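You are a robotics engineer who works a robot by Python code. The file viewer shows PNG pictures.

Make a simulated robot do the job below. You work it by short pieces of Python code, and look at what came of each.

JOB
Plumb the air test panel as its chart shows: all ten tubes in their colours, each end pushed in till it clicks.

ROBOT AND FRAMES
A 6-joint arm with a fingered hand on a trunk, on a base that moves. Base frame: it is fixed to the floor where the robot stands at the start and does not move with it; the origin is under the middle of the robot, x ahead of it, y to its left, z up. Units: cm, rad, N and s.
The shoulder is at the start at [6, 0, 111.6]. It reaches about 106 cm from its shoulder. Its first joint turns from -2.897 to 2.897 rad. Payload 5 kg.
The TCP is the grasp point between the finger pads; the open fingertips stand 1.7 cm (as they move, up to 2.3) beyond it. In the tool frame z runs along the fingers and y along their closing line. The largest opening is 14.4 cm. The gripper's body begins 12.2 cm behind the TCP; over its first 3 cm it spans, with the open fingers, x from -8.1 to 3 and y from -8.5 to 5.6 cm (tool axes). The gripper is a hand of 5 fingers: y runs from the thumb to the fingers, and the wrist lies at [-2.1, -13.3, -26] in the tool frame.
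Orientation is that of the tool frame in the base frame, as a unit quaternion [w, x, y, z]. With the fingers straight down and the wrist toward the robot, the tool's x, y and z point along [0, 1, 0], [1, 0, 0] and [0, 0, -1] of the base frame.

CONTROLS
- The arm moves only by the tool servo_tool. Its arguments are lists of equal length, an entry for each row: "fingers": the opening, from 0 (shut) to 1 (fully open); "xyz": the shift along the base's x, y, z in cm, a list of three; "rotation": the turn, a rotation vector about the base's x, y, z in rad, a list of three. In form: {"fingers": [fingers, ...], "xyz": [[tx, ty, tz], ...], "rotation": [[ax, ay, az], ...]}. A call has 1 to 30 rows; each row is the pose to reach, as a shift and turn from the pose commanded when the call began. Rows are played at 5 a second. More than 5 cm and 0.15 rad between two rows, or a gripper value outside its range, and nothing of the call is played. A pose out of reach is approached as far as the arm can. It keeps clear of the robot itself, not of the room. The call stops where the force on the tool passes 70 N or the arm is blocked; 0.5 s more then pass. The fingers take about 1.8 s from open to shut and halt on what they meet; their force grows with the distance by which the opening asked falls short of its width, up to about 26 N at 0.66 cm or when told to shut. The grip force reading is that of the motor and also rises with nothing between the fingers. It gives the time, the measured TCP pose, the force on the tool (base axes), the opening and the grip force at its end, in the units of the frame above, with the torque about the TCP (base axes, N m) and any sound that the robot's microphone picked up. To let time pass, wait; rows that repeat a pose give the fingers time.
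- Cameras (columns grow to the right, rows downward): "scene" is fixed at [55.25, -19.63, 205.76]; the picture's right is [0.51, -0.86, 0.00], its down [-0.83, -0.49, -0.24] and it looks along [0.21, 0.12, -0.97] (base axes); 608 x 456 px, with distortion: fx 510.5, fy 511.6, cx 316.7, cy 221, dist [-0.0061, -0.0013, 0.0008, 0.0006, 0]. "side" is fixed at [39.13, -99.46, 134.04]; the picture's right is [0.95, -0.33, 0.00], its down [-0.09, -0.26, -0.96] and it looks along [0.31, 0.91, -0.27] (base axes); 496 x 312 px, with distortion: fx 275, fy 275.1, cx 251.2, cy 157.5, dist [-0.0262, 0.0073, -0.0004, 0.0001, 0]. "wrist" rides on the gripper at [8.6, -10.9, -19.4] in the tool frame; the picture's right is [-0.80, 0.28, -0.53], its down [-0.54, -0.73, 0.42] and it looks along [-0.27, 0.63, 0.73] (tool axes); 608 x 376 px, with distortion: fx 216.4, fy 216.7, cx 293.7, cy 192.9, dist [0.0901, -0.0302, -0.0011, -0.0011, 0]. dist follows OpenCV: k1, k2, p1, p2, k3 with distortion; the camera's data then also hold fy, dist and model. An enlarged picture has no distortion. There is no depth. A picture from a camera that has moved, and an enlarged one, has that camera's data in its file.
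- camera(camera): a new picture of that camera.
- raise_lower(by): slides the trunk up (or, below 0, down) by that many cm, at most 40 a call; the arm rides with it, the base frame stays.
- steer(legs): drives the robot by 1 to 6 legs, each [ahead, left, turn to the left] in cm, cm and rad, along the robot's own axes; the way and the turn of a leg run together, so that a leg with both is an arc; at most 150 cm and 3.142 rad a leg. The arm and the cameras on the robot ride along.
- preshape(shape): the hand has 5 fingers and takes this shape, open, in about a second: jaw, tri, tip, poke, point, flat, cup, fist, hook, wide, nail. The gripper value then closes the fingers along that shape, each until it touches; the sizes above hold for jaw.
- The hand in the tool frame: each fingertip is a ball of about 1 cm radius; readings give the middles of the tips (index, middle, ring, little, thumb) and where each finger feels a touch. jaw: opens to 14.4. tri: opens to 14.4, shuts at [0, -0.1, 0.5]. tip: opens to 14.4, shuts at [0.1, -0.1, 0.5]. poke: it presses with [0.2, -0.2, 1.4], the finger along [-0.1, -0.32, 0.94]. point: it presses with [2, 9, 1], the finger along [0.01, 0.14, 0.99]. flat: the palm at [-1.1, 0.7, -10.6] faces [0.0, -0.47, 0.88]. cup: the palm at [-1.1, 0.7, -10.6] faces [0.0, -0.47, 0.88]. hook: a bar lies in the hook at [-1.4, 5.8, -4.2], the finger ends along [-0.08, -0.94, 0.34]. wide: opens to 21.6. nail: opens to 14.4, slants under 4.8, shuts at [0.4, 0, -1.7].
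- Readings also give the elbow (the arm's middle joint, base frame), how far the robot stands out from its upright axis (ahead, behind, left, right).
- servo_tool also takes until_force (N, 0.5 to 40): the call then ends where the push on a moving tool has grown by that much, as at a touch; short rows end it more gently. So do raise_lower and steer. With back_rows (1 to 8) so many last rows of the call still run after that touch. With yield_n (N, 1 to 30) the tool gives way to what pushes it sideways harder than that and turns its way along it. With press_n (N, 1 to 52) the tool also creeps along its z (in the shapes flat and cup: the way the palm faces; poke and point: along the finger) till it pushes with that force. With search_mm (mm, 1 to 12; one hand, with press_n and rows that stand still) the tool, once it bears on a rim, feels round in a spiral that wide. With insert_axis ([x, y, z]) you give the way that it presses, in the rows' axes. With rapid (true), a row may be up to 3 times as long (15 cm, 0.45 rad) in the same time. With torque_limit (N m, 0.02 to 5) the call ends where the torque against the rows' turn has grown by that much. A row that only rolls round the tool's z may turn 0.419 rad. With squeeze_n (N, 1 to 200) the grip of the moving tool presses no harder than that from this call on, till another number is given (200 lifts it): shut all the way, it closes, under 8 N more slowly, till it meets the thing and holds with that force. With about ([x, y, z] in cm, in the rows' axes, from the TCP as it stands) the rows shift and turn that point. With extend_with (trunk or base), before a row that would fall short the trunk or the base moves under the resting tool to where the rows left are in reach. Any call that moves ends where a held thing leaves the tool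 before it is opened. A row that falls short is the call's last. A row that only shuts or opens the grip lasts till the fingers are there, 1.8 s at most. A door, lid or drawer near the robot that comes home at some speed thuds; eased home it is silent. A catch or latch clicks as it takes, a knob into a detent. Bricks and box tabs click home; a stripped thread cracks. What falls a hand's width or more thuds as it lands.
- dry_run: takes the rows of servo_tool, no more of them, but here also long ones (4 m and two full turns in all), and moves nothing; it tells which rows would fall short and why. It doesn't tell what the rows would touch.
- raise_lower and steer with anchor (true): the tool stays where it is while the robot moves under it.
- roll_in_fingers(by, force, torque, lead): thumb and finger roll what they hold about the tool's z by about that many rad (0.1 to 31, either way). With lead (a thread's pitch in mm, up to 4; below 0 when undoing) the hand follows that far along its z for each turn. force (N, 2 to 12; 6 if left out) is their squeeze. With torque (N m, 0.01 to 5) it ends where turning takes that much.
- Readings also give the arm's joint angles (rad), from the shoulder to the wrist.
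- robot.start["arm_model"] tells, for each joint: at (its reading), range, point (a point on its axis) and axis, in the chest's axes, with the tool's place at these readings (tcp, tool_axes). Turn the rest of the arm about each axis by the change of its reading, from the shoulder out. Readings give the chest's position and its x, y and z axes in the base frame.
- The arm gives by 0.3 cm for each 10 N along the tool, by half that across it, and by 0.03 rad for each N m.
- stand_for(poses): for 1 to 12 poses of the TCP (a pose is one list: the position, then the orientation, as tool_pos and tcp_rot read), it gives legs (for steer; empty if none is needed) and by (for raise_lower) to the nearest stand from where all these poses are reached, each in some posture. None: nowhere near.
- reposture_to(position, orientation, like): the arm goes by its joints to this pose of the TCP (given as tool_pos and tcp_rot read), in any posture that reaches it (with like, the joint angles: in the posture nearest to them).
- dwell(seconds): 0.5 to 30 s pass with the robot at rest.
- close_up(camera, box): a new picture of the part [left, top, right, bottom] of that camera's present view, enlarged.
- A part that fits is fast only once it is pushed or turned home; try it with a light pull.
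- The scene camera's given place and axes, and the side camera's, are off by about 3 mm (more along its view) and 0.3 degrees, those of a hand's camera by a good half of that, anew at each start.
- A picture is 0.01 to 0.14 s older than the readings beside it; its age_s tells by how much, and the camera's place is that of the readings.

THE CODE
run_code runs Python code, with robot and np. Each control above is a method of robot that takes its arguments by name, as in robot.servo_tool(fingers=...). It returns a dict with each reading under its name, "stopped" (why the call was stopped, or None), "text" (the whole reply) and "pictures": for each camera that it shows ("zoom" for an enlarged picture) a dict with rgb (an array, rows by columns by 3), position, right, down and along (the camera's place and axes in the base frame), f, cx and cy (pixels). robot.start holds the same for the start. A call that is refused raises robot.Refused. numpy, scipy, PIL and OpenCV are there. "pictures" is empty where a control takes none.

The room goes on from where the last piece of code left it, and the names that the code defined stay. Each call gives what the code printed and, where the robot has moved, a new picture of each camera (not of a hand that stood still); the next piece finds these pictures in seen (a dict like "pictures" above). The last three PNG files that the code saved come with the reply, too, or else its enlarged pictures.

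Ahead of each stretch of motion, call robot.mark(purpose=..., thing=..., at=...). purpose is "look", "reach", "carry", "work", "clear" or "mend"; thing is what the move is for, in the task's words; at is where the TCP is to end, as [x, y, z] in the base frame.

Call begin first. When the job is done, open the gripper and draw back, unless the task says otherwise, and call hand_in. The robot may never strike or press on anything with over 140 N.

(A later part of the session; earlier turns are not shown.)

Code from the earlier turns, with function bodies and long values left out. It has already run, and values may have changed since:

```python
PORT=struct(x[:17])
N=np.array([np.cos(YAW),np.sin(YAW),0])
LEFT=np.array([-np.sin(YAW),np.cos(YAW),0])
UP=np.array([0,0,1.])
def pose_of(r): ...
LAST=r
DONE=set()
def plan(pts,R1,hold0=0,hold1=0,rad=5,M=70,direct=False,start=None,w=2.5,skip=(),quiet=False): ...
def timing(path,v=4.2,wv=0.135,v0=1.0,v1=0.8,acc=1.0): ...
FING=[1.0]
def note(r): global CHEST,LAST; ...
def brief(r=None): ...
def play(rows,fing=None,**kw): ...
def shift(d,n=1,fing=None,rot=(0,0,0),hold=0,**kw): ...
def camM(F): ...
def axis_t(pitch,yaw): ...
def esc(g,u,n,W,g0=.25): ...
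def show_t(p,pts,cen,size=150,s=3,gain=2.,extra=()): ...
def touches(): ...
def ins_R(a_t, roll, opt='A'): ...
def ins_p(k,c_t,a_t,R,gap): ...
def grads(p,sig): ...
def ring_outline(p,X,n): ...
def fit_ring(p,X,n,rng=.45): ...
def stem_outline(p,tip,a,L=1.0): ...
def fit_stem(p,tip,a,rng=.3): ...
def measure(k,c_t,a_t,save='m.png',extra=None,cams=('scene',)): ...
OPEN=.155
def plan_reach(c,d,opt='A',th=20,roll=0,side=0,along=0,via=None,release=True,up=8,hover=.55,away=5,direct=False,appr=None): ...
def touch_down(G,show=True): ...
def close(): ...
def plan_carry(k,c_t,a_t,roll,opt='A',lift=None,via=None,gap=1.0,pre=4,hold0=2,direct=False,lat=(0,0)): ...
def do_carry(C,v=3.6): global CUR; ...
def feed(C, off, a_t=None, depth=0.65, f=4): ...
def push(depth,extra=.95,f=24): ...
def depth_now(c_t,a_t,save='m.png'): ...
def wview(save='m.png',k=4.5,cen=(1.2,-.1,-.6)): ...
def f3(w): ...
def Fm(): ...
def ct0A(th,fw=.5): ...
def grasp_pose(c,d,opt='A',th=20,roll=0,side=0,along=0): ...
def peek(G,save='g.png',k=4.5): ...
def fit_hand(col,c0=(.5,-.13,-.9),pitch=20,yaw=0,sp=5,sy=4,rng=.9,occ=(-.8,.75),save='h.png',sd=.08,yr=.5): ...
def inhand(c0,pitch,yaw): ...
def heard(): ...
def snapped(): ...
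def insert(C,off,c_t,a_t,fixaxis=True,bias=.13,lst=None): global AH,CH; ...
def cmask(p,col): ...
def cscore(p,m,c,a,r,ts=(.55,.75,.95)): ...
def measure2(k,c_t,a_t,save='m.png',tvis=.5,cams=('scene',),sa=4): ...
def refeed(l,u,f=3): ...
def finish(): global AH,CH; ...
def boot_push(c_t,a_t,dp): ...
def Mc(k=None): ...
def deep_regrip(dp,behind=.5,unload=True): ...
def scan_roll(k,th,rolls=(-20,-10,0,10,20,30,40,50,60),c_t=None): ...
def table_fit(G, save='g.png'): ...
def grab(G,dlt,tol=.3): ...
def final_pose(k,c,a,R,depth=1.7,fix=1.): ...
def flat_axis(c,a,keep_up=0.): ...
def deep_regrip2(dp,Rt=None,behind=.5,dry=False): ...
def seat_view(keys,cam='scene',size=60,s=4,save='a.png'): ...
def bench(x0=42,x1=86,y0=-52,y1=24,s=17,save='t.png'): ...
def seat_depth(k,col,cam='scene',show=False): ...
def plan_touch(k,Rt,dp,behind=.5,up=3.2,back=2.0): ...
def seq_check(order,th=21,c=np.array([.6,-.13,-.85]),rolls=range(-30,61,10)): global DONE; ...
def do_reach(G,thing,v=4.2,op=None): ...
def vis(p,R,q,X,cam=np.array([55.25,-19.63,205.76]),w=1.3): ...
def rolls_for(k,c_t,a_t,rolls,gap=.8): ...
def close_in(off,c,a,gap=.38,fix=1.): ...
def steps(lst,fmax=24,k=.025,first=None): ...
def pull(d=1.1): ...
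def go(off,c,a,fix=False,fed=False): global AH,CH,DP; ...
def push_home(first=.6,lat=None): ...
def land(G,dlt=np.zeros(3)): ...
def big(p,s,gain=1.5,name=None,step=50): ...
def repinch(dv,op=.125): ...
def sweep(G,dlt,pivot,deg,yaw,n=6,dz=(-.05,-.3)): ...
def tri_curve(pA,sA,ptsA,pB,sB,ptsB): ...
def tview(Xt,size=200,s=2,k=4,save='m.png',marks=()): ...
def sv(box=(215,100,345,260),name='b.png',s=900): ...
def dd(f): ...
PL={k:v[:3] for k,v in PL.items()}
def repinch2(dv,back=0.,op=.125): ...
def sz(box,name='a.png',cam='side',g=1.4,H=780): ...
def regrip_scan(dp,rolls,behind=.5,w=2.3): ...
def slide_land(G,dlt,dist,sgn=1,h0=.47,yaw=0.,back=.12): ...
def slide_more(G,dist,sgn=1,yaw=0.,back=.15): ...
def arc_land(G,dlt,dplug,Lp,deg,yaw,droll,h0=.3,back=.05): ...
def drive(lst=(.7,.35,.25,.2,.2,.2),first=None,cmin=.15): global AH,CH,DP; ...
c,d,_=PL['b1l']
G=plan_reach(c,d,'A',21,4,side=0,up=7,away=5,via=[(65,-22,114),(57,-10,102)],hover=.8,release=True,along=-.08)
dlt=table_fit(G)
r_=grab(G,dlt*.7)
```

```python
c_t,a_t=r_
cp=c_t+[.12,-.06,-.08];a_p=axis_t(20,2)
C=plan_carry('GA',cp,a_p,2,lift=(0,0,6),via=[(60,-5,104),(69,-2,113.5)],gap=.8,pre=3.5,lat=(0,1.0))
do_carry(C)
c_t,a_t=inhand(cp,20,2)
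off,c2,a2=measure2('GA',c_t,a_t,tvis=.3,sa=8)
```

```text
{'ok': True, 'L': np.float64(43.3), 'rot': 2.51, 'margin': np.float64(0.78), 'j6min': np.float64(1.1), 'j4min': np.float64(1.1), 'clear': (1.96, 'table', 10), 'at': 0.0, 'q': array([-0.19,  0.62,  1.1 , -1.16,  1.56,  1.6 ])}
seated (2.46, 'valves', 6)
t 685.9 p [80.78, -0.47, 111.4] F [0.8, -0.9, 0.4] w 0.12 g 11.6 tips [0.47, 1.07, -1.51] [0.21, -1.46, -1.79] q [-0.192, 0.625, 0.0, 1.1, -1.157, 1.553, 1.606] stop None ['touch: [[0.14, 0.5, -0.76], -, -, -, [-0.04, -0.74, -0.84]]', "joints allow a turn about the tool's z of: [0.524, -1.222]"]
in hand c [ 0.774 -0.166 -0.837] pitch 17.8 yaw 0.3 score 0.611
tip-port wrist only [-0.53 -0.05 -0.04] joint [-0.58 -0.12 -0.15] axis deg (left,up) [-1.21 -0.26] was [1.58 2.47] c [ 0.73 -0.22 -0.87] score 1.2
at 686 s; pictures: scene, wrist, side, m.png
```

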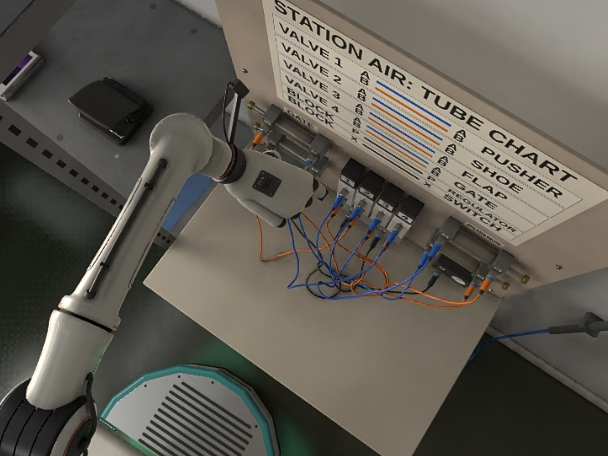

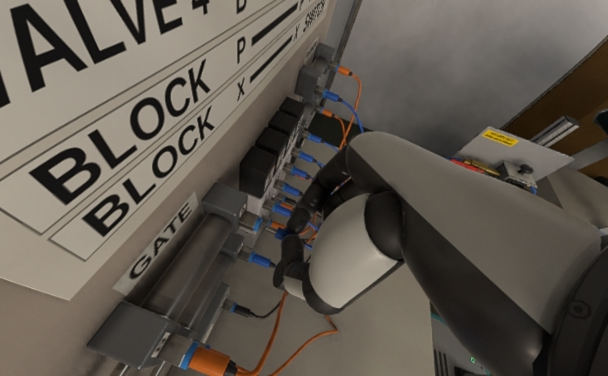

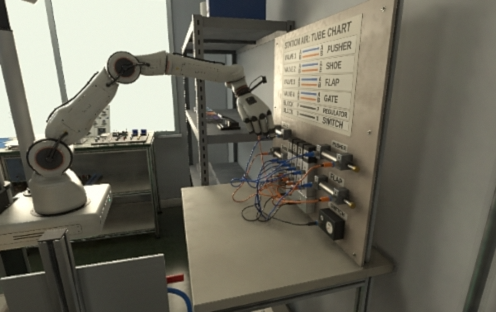

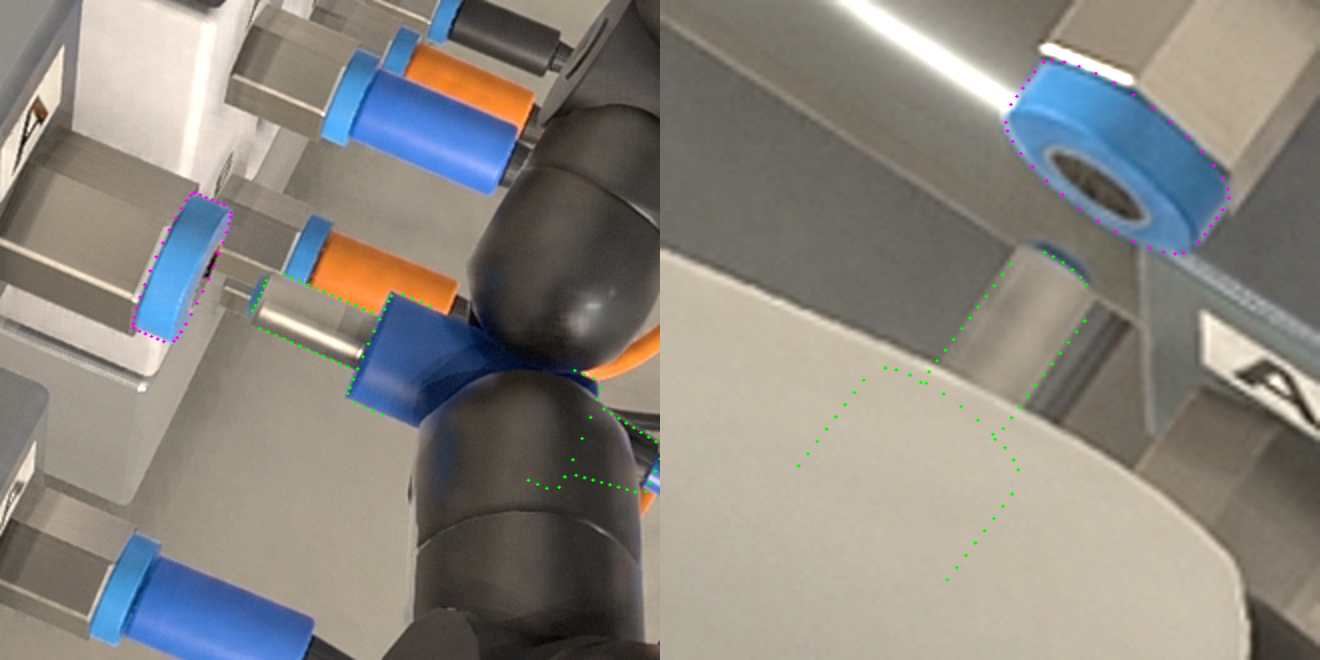

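```python
C['c_t']=c2
feed(C,N*-.56+LEFT*-.07+UP*-.07,None,depth=.55,f=3.5)
dp,CH,AH,_=depth_now(c2,a2);seat_view(['GA'],size=50,s=6)
```

```text
t 687.6 p [81.68, -0.42, 111.6] F [-4.1, 1.2, 0.0] w 0.11 g 20.6 tips [0.47, 1.07, -1.51] [0.18, -1.42, -1.84] q [-0.187, 0.66, 0.0, 1.04, -1.161, 1.574, 1.578] stop None ['touch: [[0.02, 0.45, -0.84], -, -, -, [0.05, -0.68, -0.88]]', "joints allow a turn about the tool's z of: [0.349, -1.222]"]
in hand c [ 0.708 -0.282 -0.813] pitch 20.3 yaw 4.7 score 0.504
tip-port (N,left,up): by pose [ 0.26 -0.06  0.  ] wrist [ 0.33 -0.12  0.03] view [ 0.07 -0.43 -0.9 ] ring 0.73
both [ 0.33 -0.12  0.03] axis [-2.9  -0.34]
at 688 s; pictures: scene, wrist, side, m.png, a.png
```

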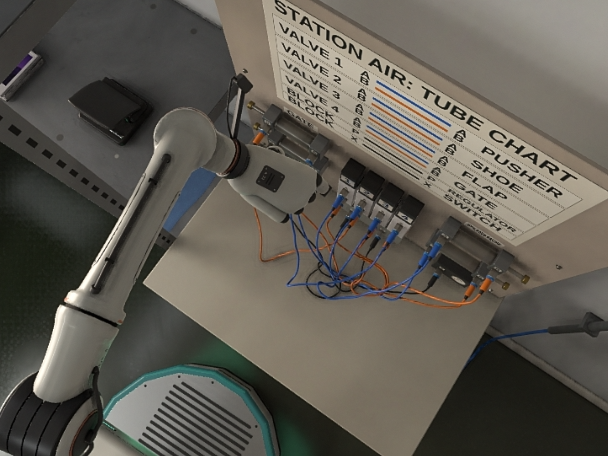

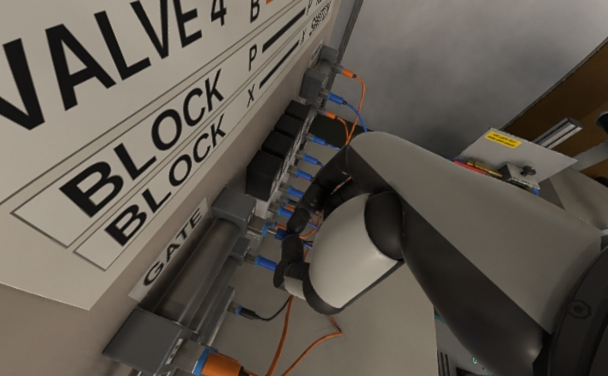

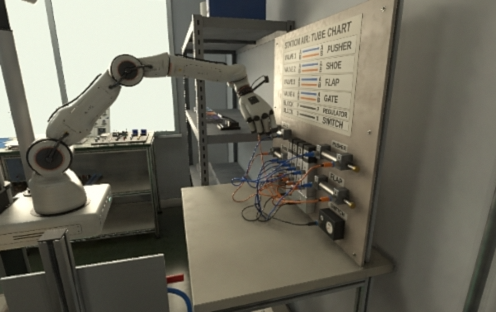

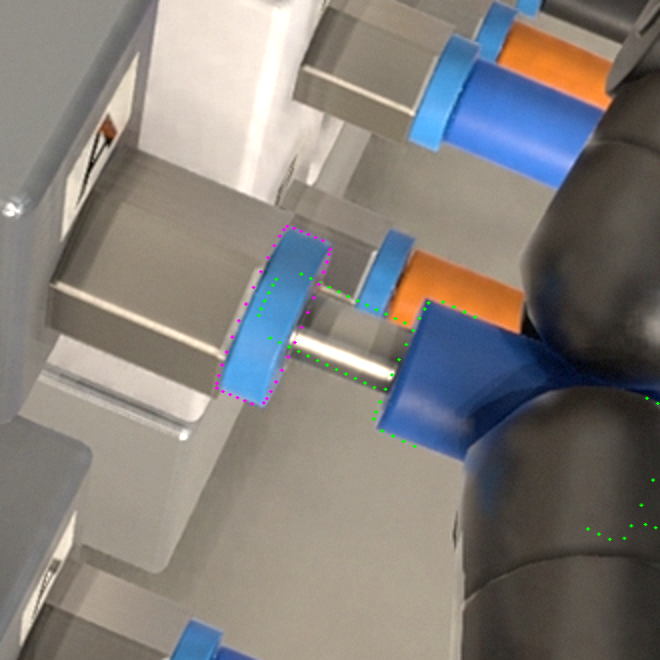

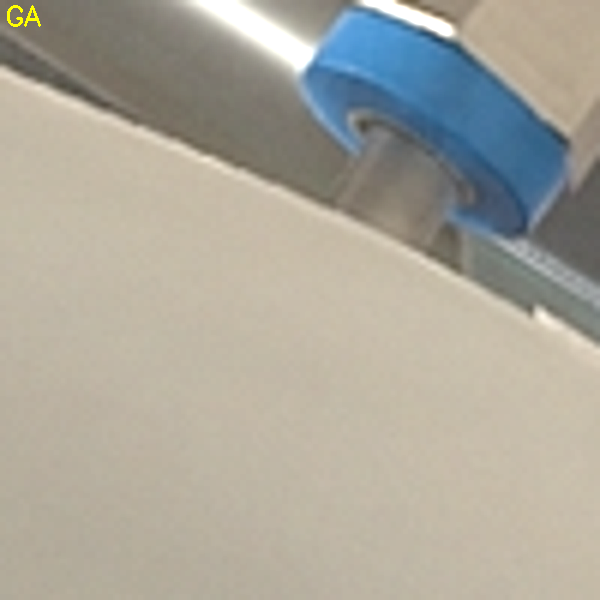

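```python
CH=np.array([.7,-.2,-.87]);AH=axis_t(20,2)
ok=drive(lst=(.6,.35,.25,.2,.2,.2),first=LEFT*.03,cmin=.2)
```

```text
step 0.6 lat [ 0.03 -0.  ] F [-12.63  -1.74   0.66] M [ 2.7 -1.2] g 26.1 w 0.11 []
in hand c [ 0.644 -0.242 -0.831] pitch 20.2 yaw 0.7 score 0.485
tip-port (N,left,up): by pose [0.55 0.12 0.08] wrist [0.67 0.01 0.14] view [ 0.05 -0.43 -0.9 ] ring 0.77
both [0.67 0.01 0.14] axis [ 0.89 -0.06]
  dp 0.67 slip 0.04
 step 0.35 lat [0.01 0.03] F [-15.81  -1.98   1.84] M [ 5.2 -3.2] g 25.7 w 0.11 []
in hand c [ 0.535 -0.242 -0.845] pitch 20.2 yaw 1.0 score 0.482
tip-port (N,left,up): by pose [0.73 0.07 0.04] wrist [ 0.74 -0.02  0.08] view [ 0.04 -0.43 -0.9 ] ring 0.78
both [ 0.74 -0.02  0.08] axis [0.65 0.1 ]
  dp 0.74 slip 0.15
 step 0.25 lat [0.04 0.06] F [-15.29  -1.04   1.08] M [  5.7 -12.2] g 26.4 w 0.1 []
in hand c [ 0.341 -0.185 -0.937] pitch 22.0 yaw -2.0 score 0.554
tip-port (N,left,up): by pose [ 0.7   0.09 -0.02] wrist [0.83 0.02 0.01] view [ 0.03 -0.43 -0.9 ] ring 0.68
both [0.83 0.02 0.01] axis [ 3.71 -1.59]
  dp 0.83 slip 0.36
 step 0.2 lat [0.12 0.06] F [-16.22  -2.54   1.59] M [ 6.4 -8.1] g 26.2 w 0.11 []
in hand c [ 0.206 -0.161 -0.996] pitch 21.0 yaw -2.1 score 0.556
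tip-port (N,left,up): by pose [0.72 0.09 0.05] wrist [0.87 0.04 0.08] view [ 0.02 -0.43 -0.9 ] ring 0.69
both [0.87 0.04 0.08] axis [ 3.48 -0.66]
  dp 0.87 slip 0.51
 step 0.2 lat [0.1  0.08] F [-12.04  -3.37  -0.85] M [ 1.2 -2.3] g 26.2 w 0.08 []
in hand c [ 0.073 -0.165 -1.053] pitch 19.5 yaw -1.4 score 0.518
tip-port (N,left,up): by pose [1.04 0.14 0.12] wrist [1.14 0.07 0.15] view [ 0.   -0.43 -0.9 ] ring 0.76
both [1.14 0.07 0.15] axis [2.87 0.71]
  dp 1.14 slip 0.65
at 692 s; pictures: scene, wrist, side, m.png
```

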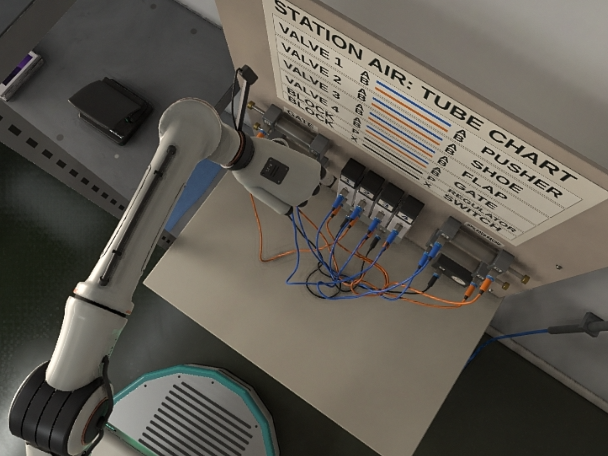

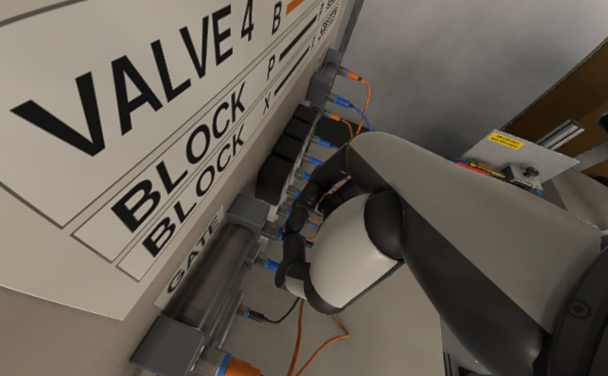

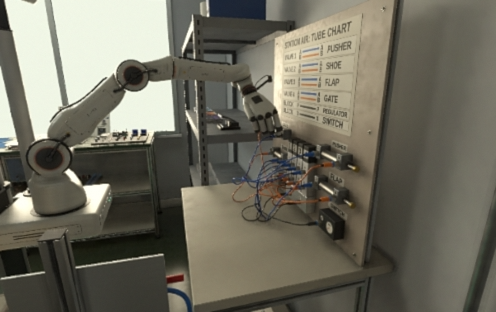

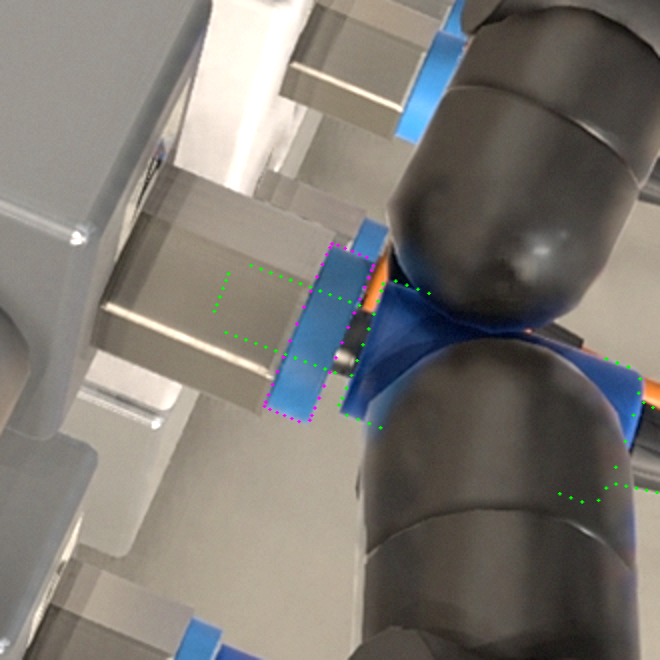

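```python
ok=steps([.18]);wview()
```

```text
step 0.18 lat [0.03 0.02] F [-13.84  -3.69  -1.62] M [ -1.  -12.4] g 25.7 w 0.08 ['heard: snap']
at 693 s; pictures: scene, wrist, side, m.png
```

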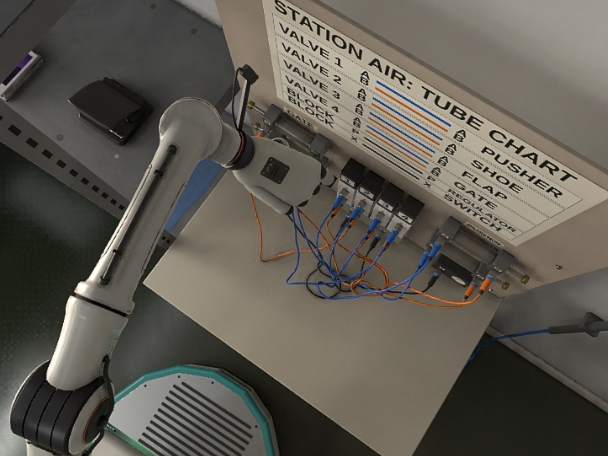

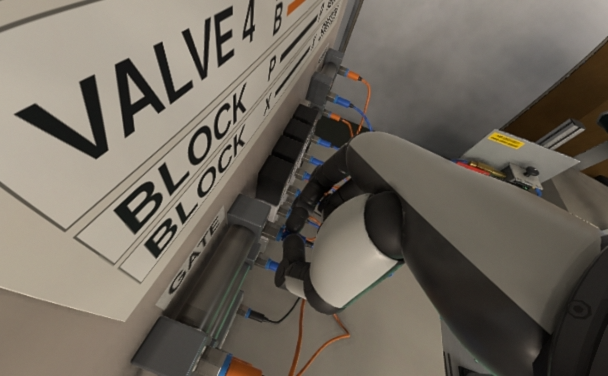

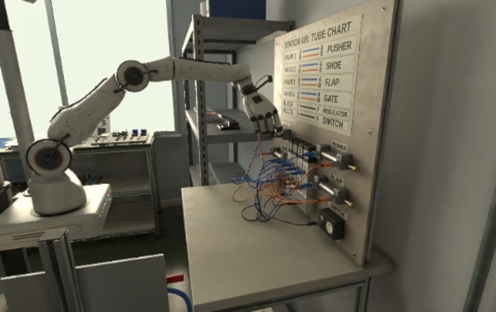

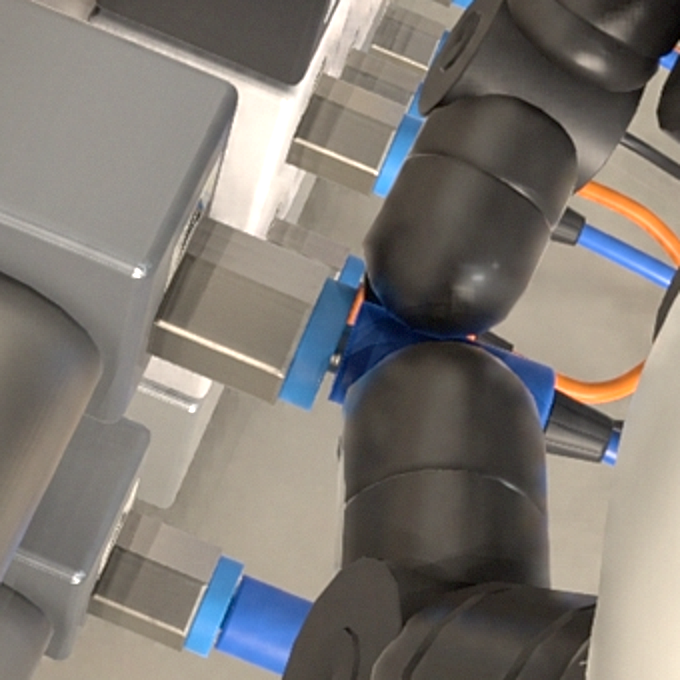

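```python
shift(N*.17+LEFT*-.03,n=1,hold=2);print(f3(Fm()),heard());wview(save='a.png')
pull(max(-Fm()@N,4)*.04+.1);wview()
```

```text
[-19.98  -3.98  -0.32] []
pull F [ 7.23 -3.35 -0.44] w 0.09 []
at 695 s; pictures: scene, wrist, side, a.png, m.png
```

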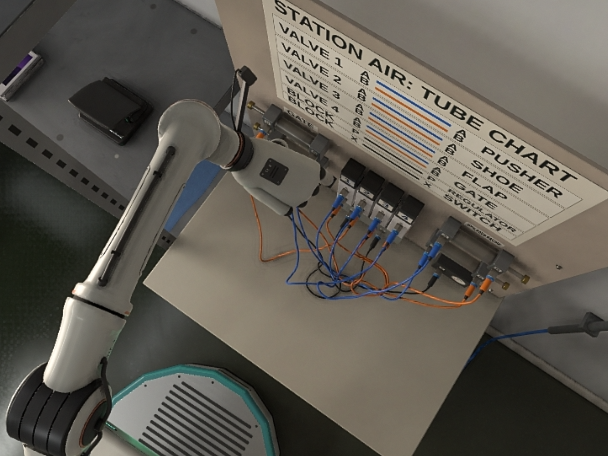

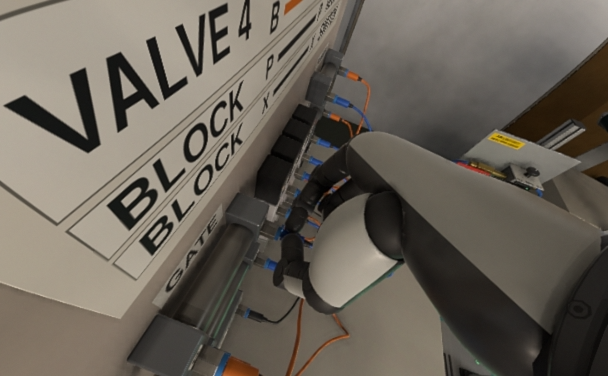

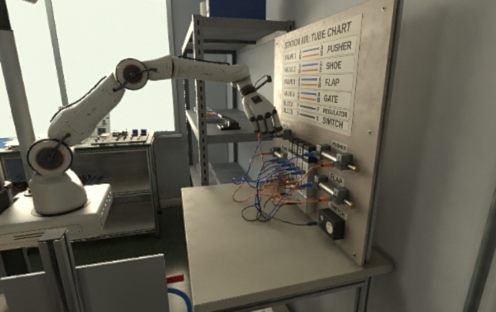

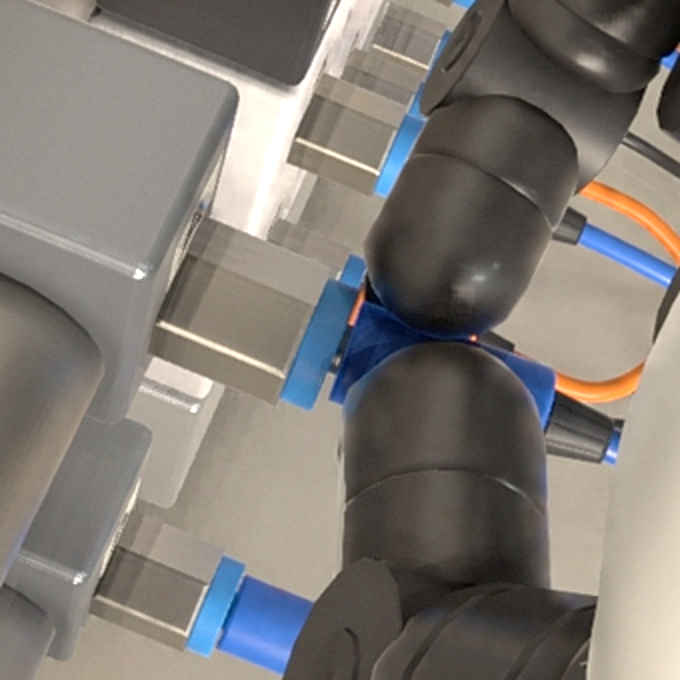

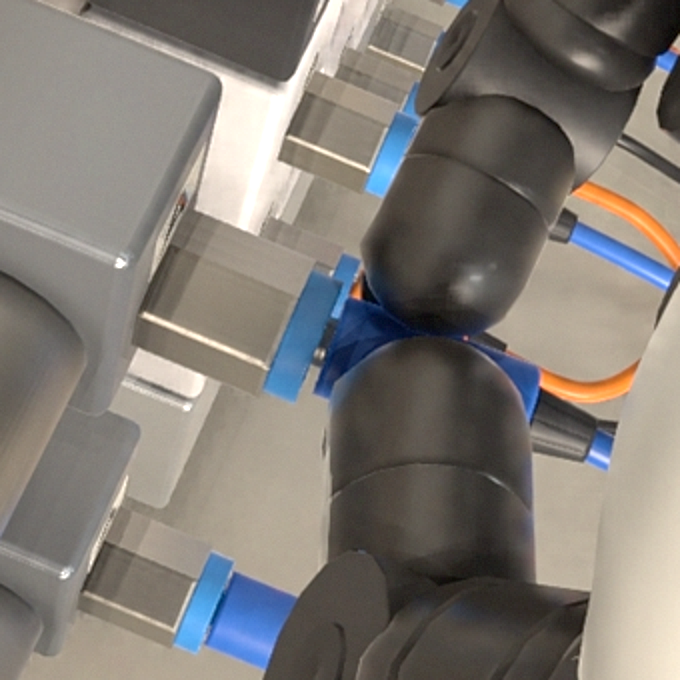

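```python
deep_regrip2(1.12-.2,ins_R(axis_t(20,1),2))
wview(save='a.png')
```

```text
regrip shift [-0.66  0.06 -0.95] rot [ 0.1  0.2 -0.7] seated (2.3, 'cyl1112a', 0) True [-0.19  0.73  0.94 -1.17  1.62  1.55]
t 698.0 p [82.16, -0.1, 110.76] F [-0.6, -0.4, -0.5] w 2.06 g 0.1 tips [0.32, 2.1, -1.64] [0.35, -2.17, -1.84] q [-0.194, 0.684, 0.0, 1.019, -1.168, 1.583, 1.588] stop None ["joints allow a turn about the tool's z of: [0.349, -1.222]"]
at 698 s; pictures: scene, wrist, side, a.png
```

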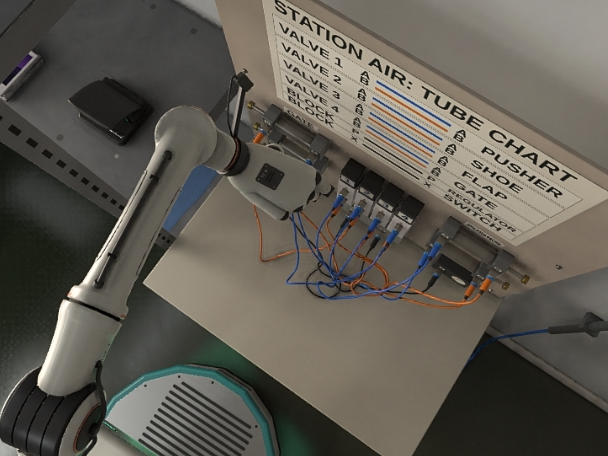

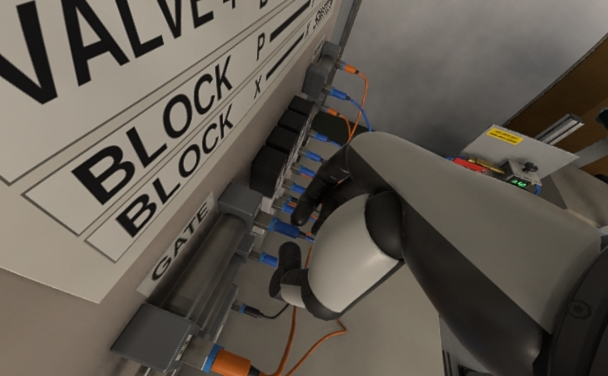

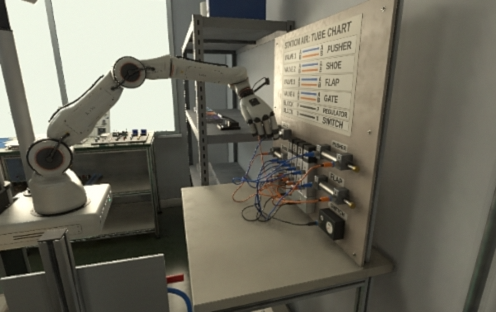

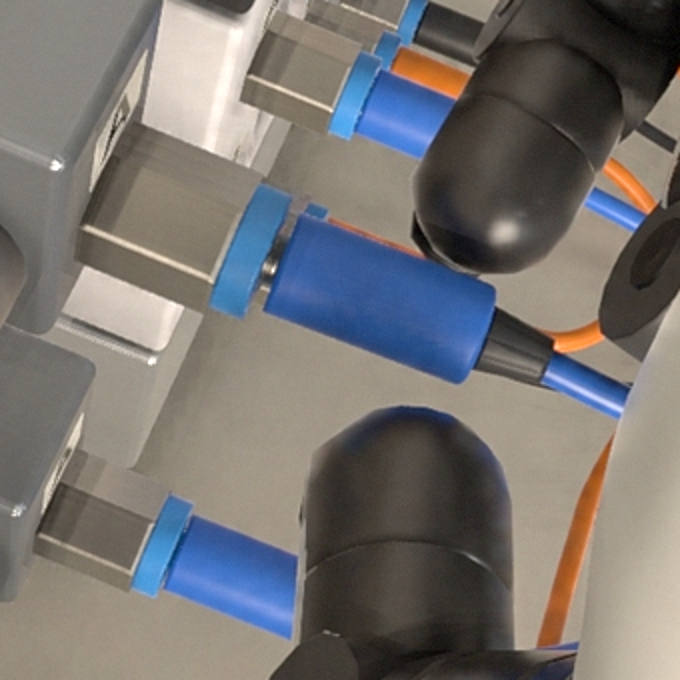

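```python
R=pose_of(LAST)[1]
shift(R[:,1]*.14+N*.15+UP*.08,n=1,hold=1,fing=0,squeeze_n=200);FING[0]=0;print(LAST['width'],f3(Fm()))
shift(N*.7,n=3,hold=2);print(f3(Fm()),heard());wview()
```

```text
0.78 [-0.04 -1.   -0.6 ]
[-10.31  -1.09   0.88] []
at 700 s; pictures: scene, wrist, side, m.png
```

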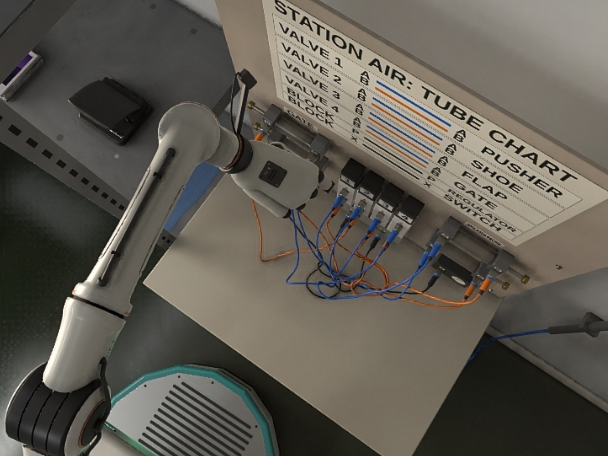

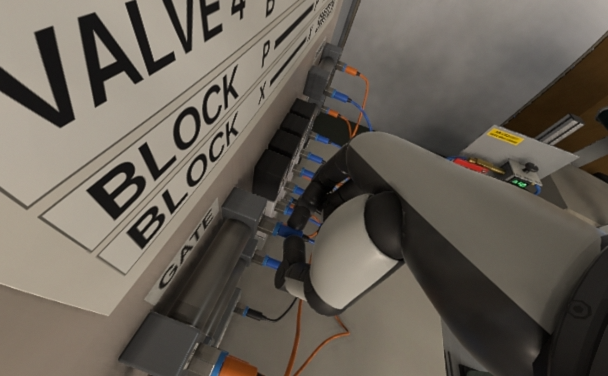

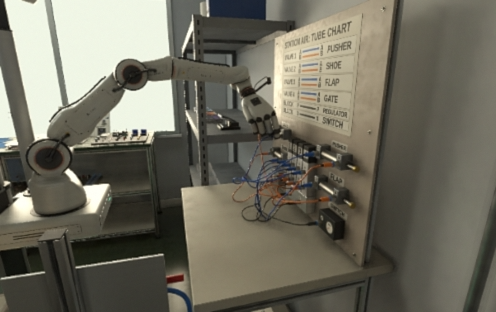

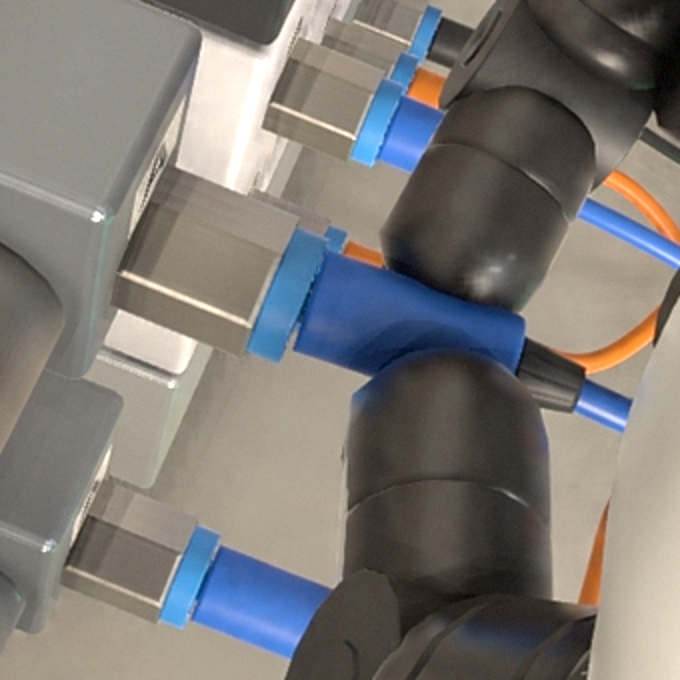

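```python
shift(N*.2,n=1,hold=2);print(f3(Fm()),heard());wview(save='a.png')
p,R=pose_of(LAST);F=-Fm()@N
e=-R[:,2]-N*.55;e/=np.linalg.norm(e)
end=np.array([58,-8,122.])
robot.mark(purpose='clear',thing='tube end in GATE A',at=end.tolist())
u=(-N*F*.04).tolist();note(robot.servo_tool(fingers=[0,OPEN],xyz=[u,u],rotation=[[0,0,0]]*2));FING[0]=OPEN;DONE.add('GA')
p,R=pose_of(LAST)
path,info=plan([p+e*2.2,p+e*2.2-N*6+UP*2,end],R,w=2.3,skip=('GA',))
assert info['ok'] and info['clear'][0]>.8
rows=timing(path,v=3.5,v0=.8,v1=.6,acc=.8);n=len(rows)
play(rows,fing=[OPEN]*(n-5)+[.3,.45,.6,.8,1.]);brief()
```

```text
[-13.34  -0.91   0.51] []
{'ok': True, 'L': np.float64(28.6), 'rot': 0.13, 'margin': np.float64(0.77), 'j6min': np.float64(1.54), 'j4min': np.float64(0.99), 'clear': (2.83, 'valves', 6), 'at': 0.0, 'q': array([-0.12, -0.1 ,  1.79, -1.14,  1.54,  1.54])}
t 705.5 p [58.0, -7.98, 122.17] F [-0.1, 0.2, 0.9] w 10.63 g 0.1 tips [-0.05, 5.98, 0.65] [0.08, -6.09, 0.48] q [-0.117, -0.094, 0.0, 1.778, -1.138, 1.545, 1.529] stop None ["joints allow a turn about the tool's z of: [2.443, -1.047]"]
at 706 s; pictures: scene, wrist, side, a.png
```

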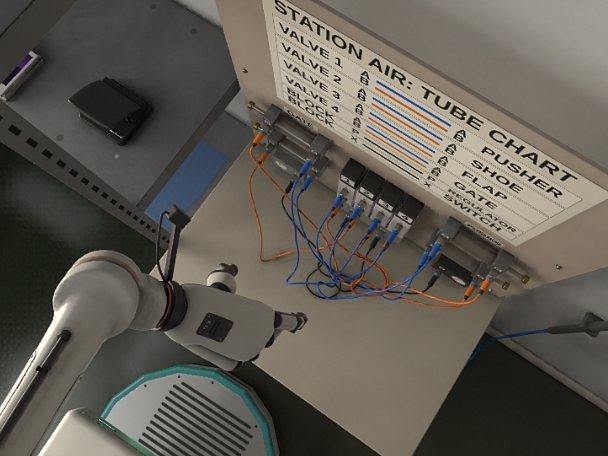

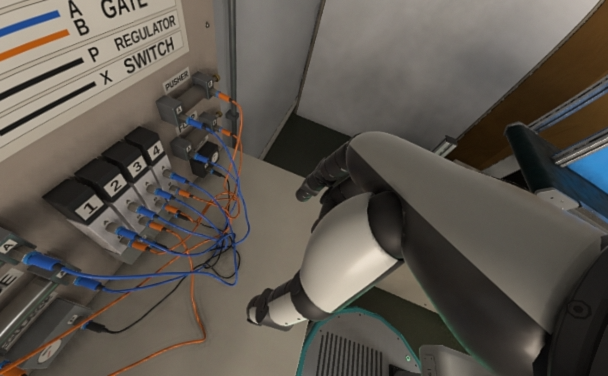

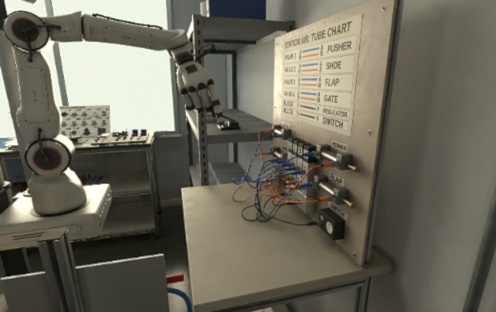

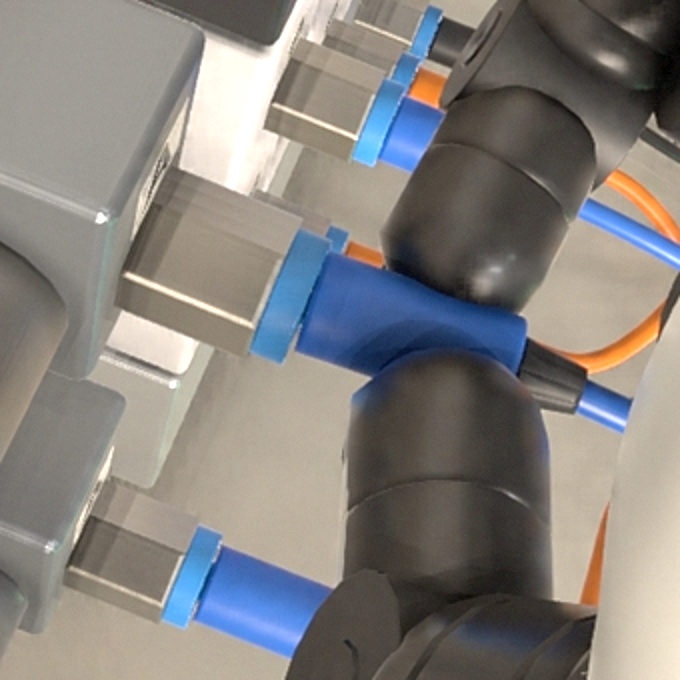

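```python
cols={k:('k' if k in('P','X','RP','SX') else 'b' if k.endswith('A') else 'o') for k in PORT}
for k in PORT:
    try: print(k,[float(x) for x in seat_depth(k,cols[k])],end='; ')
    except Exception as e: print(k,'err',e)
sz([255,0,608,260],'a.png','scene',g=1.2,H=900)
sz([235,120,365,235],'b.png',H=900)
sz([240,120,500,315],'c.png','scene',H=950);
```

```text
1A [1.2, 0.68, 0.61]; 1B [1.15, 0.62, 0.26]; 2A [1.19, 0.67, 0.59]; 2B [1.21, 0.64, 0.24]; 3A [1.16, 0.67, 0.6]; 3B [1.13, 0.59, 0.24]; 4A [1.16, 0.65, 0.62]; 4B [1.19, 0.66, 0.37]; P [1.19, 0.61, 0.25]; X [1.2, 0.75, 0.53]; GA [1.19, 0.67, 0.61]; GB [1.15, 0.65, 0.56]; SA [1.16, 0.7, 0.6]; SB [1.3, 0.66, 0.55]; PA [1.17, 0.66, 0.62]; PB [1.16, 0.67, 0.58]; FA [1.22, 0.63, 0.35]; FB [1.17, 0.7, 0.56]; RP [1.17, 0.71, 0.36]; SX [1.18, 0.76, 0.56];
at 732 s; pictures: a.png, b.png, c.png
```

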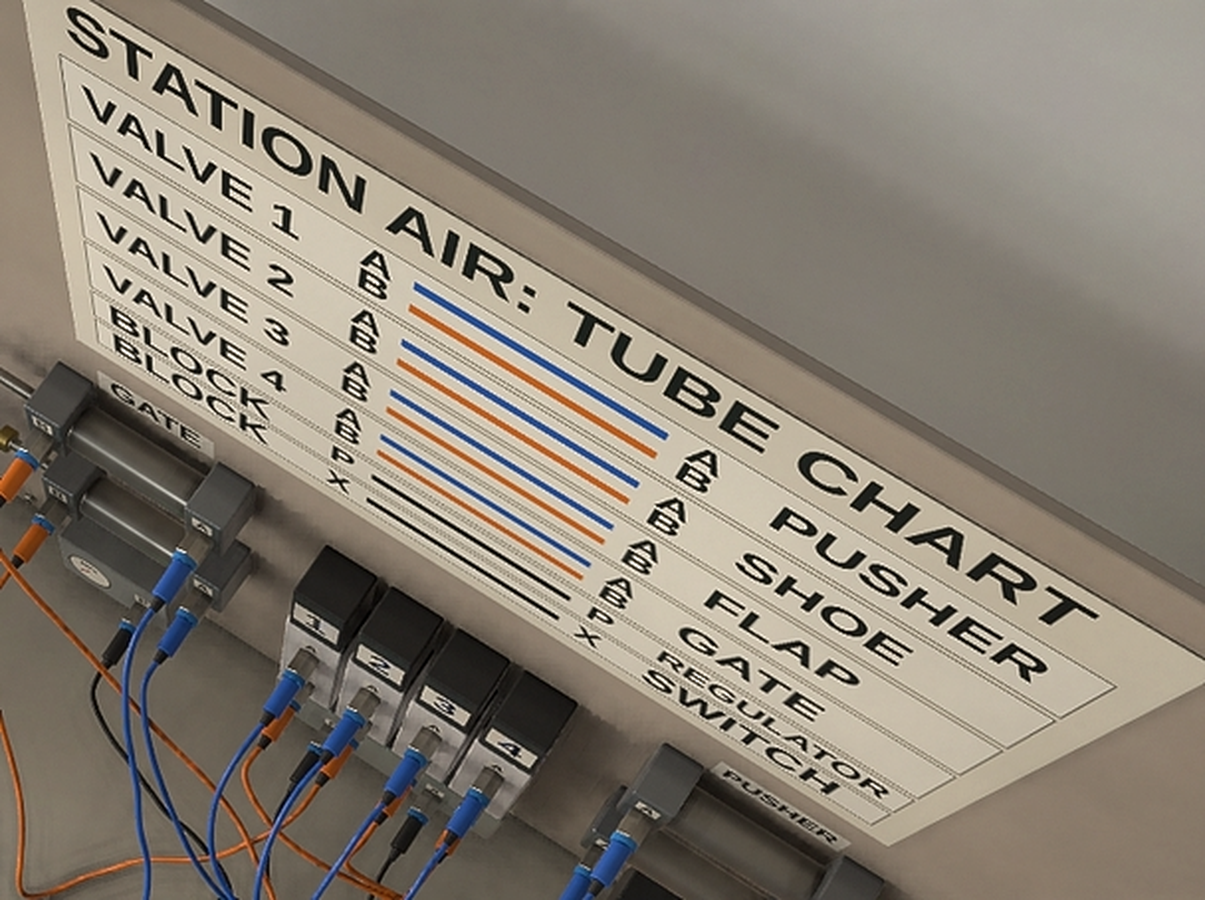

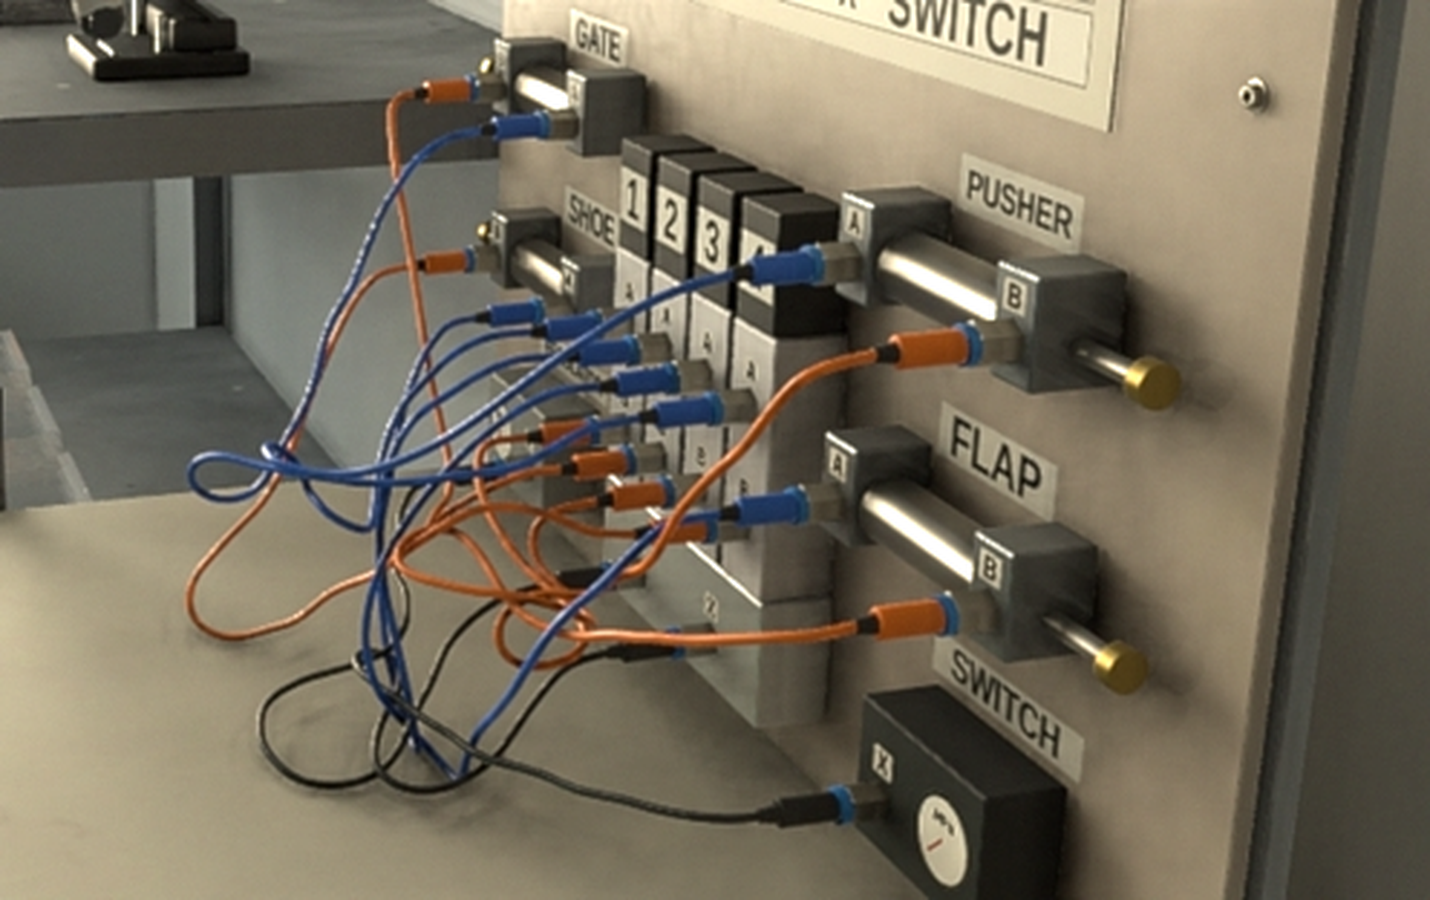

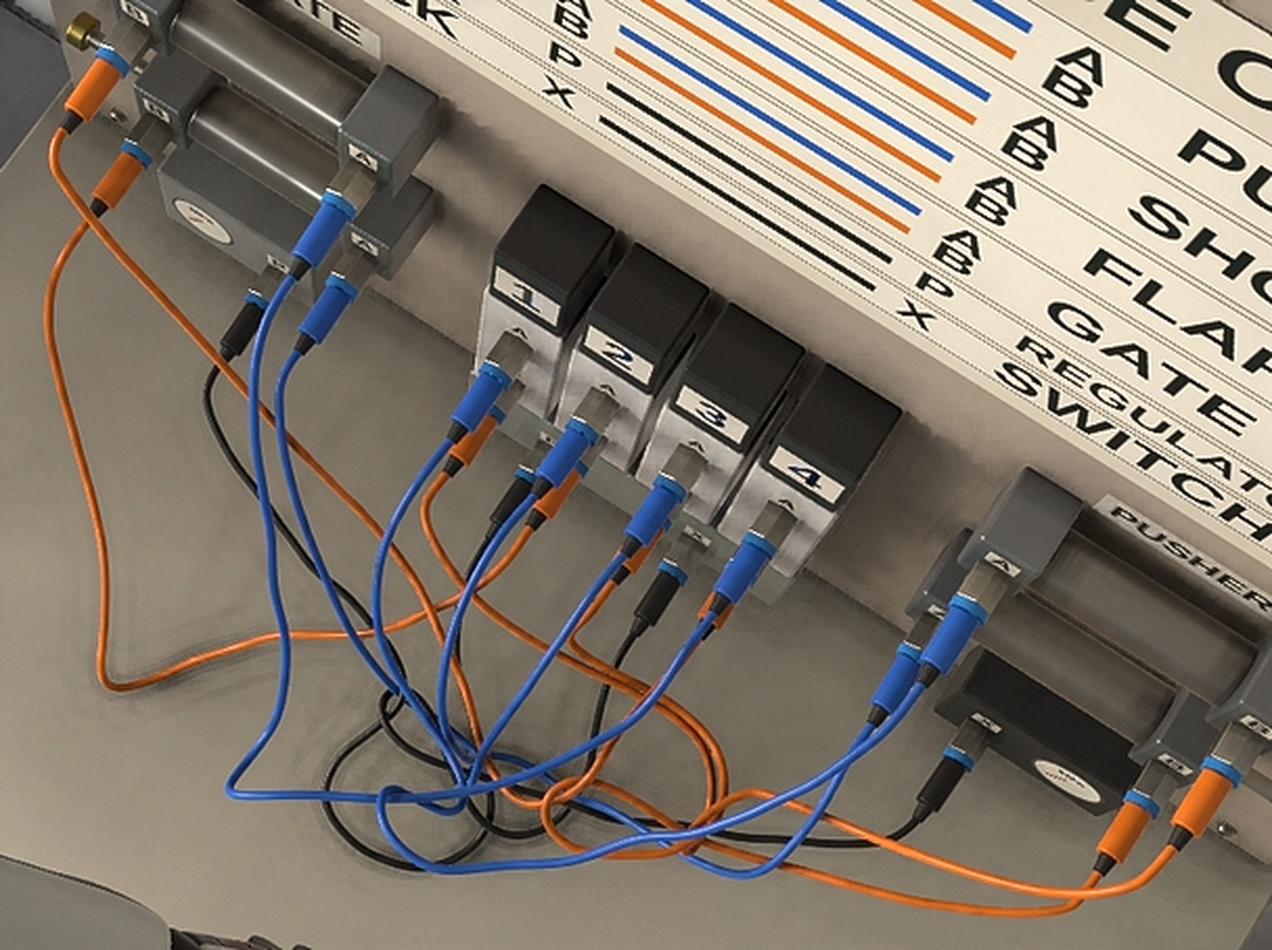

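Request:
hand_in()

```text
Handed in.
```

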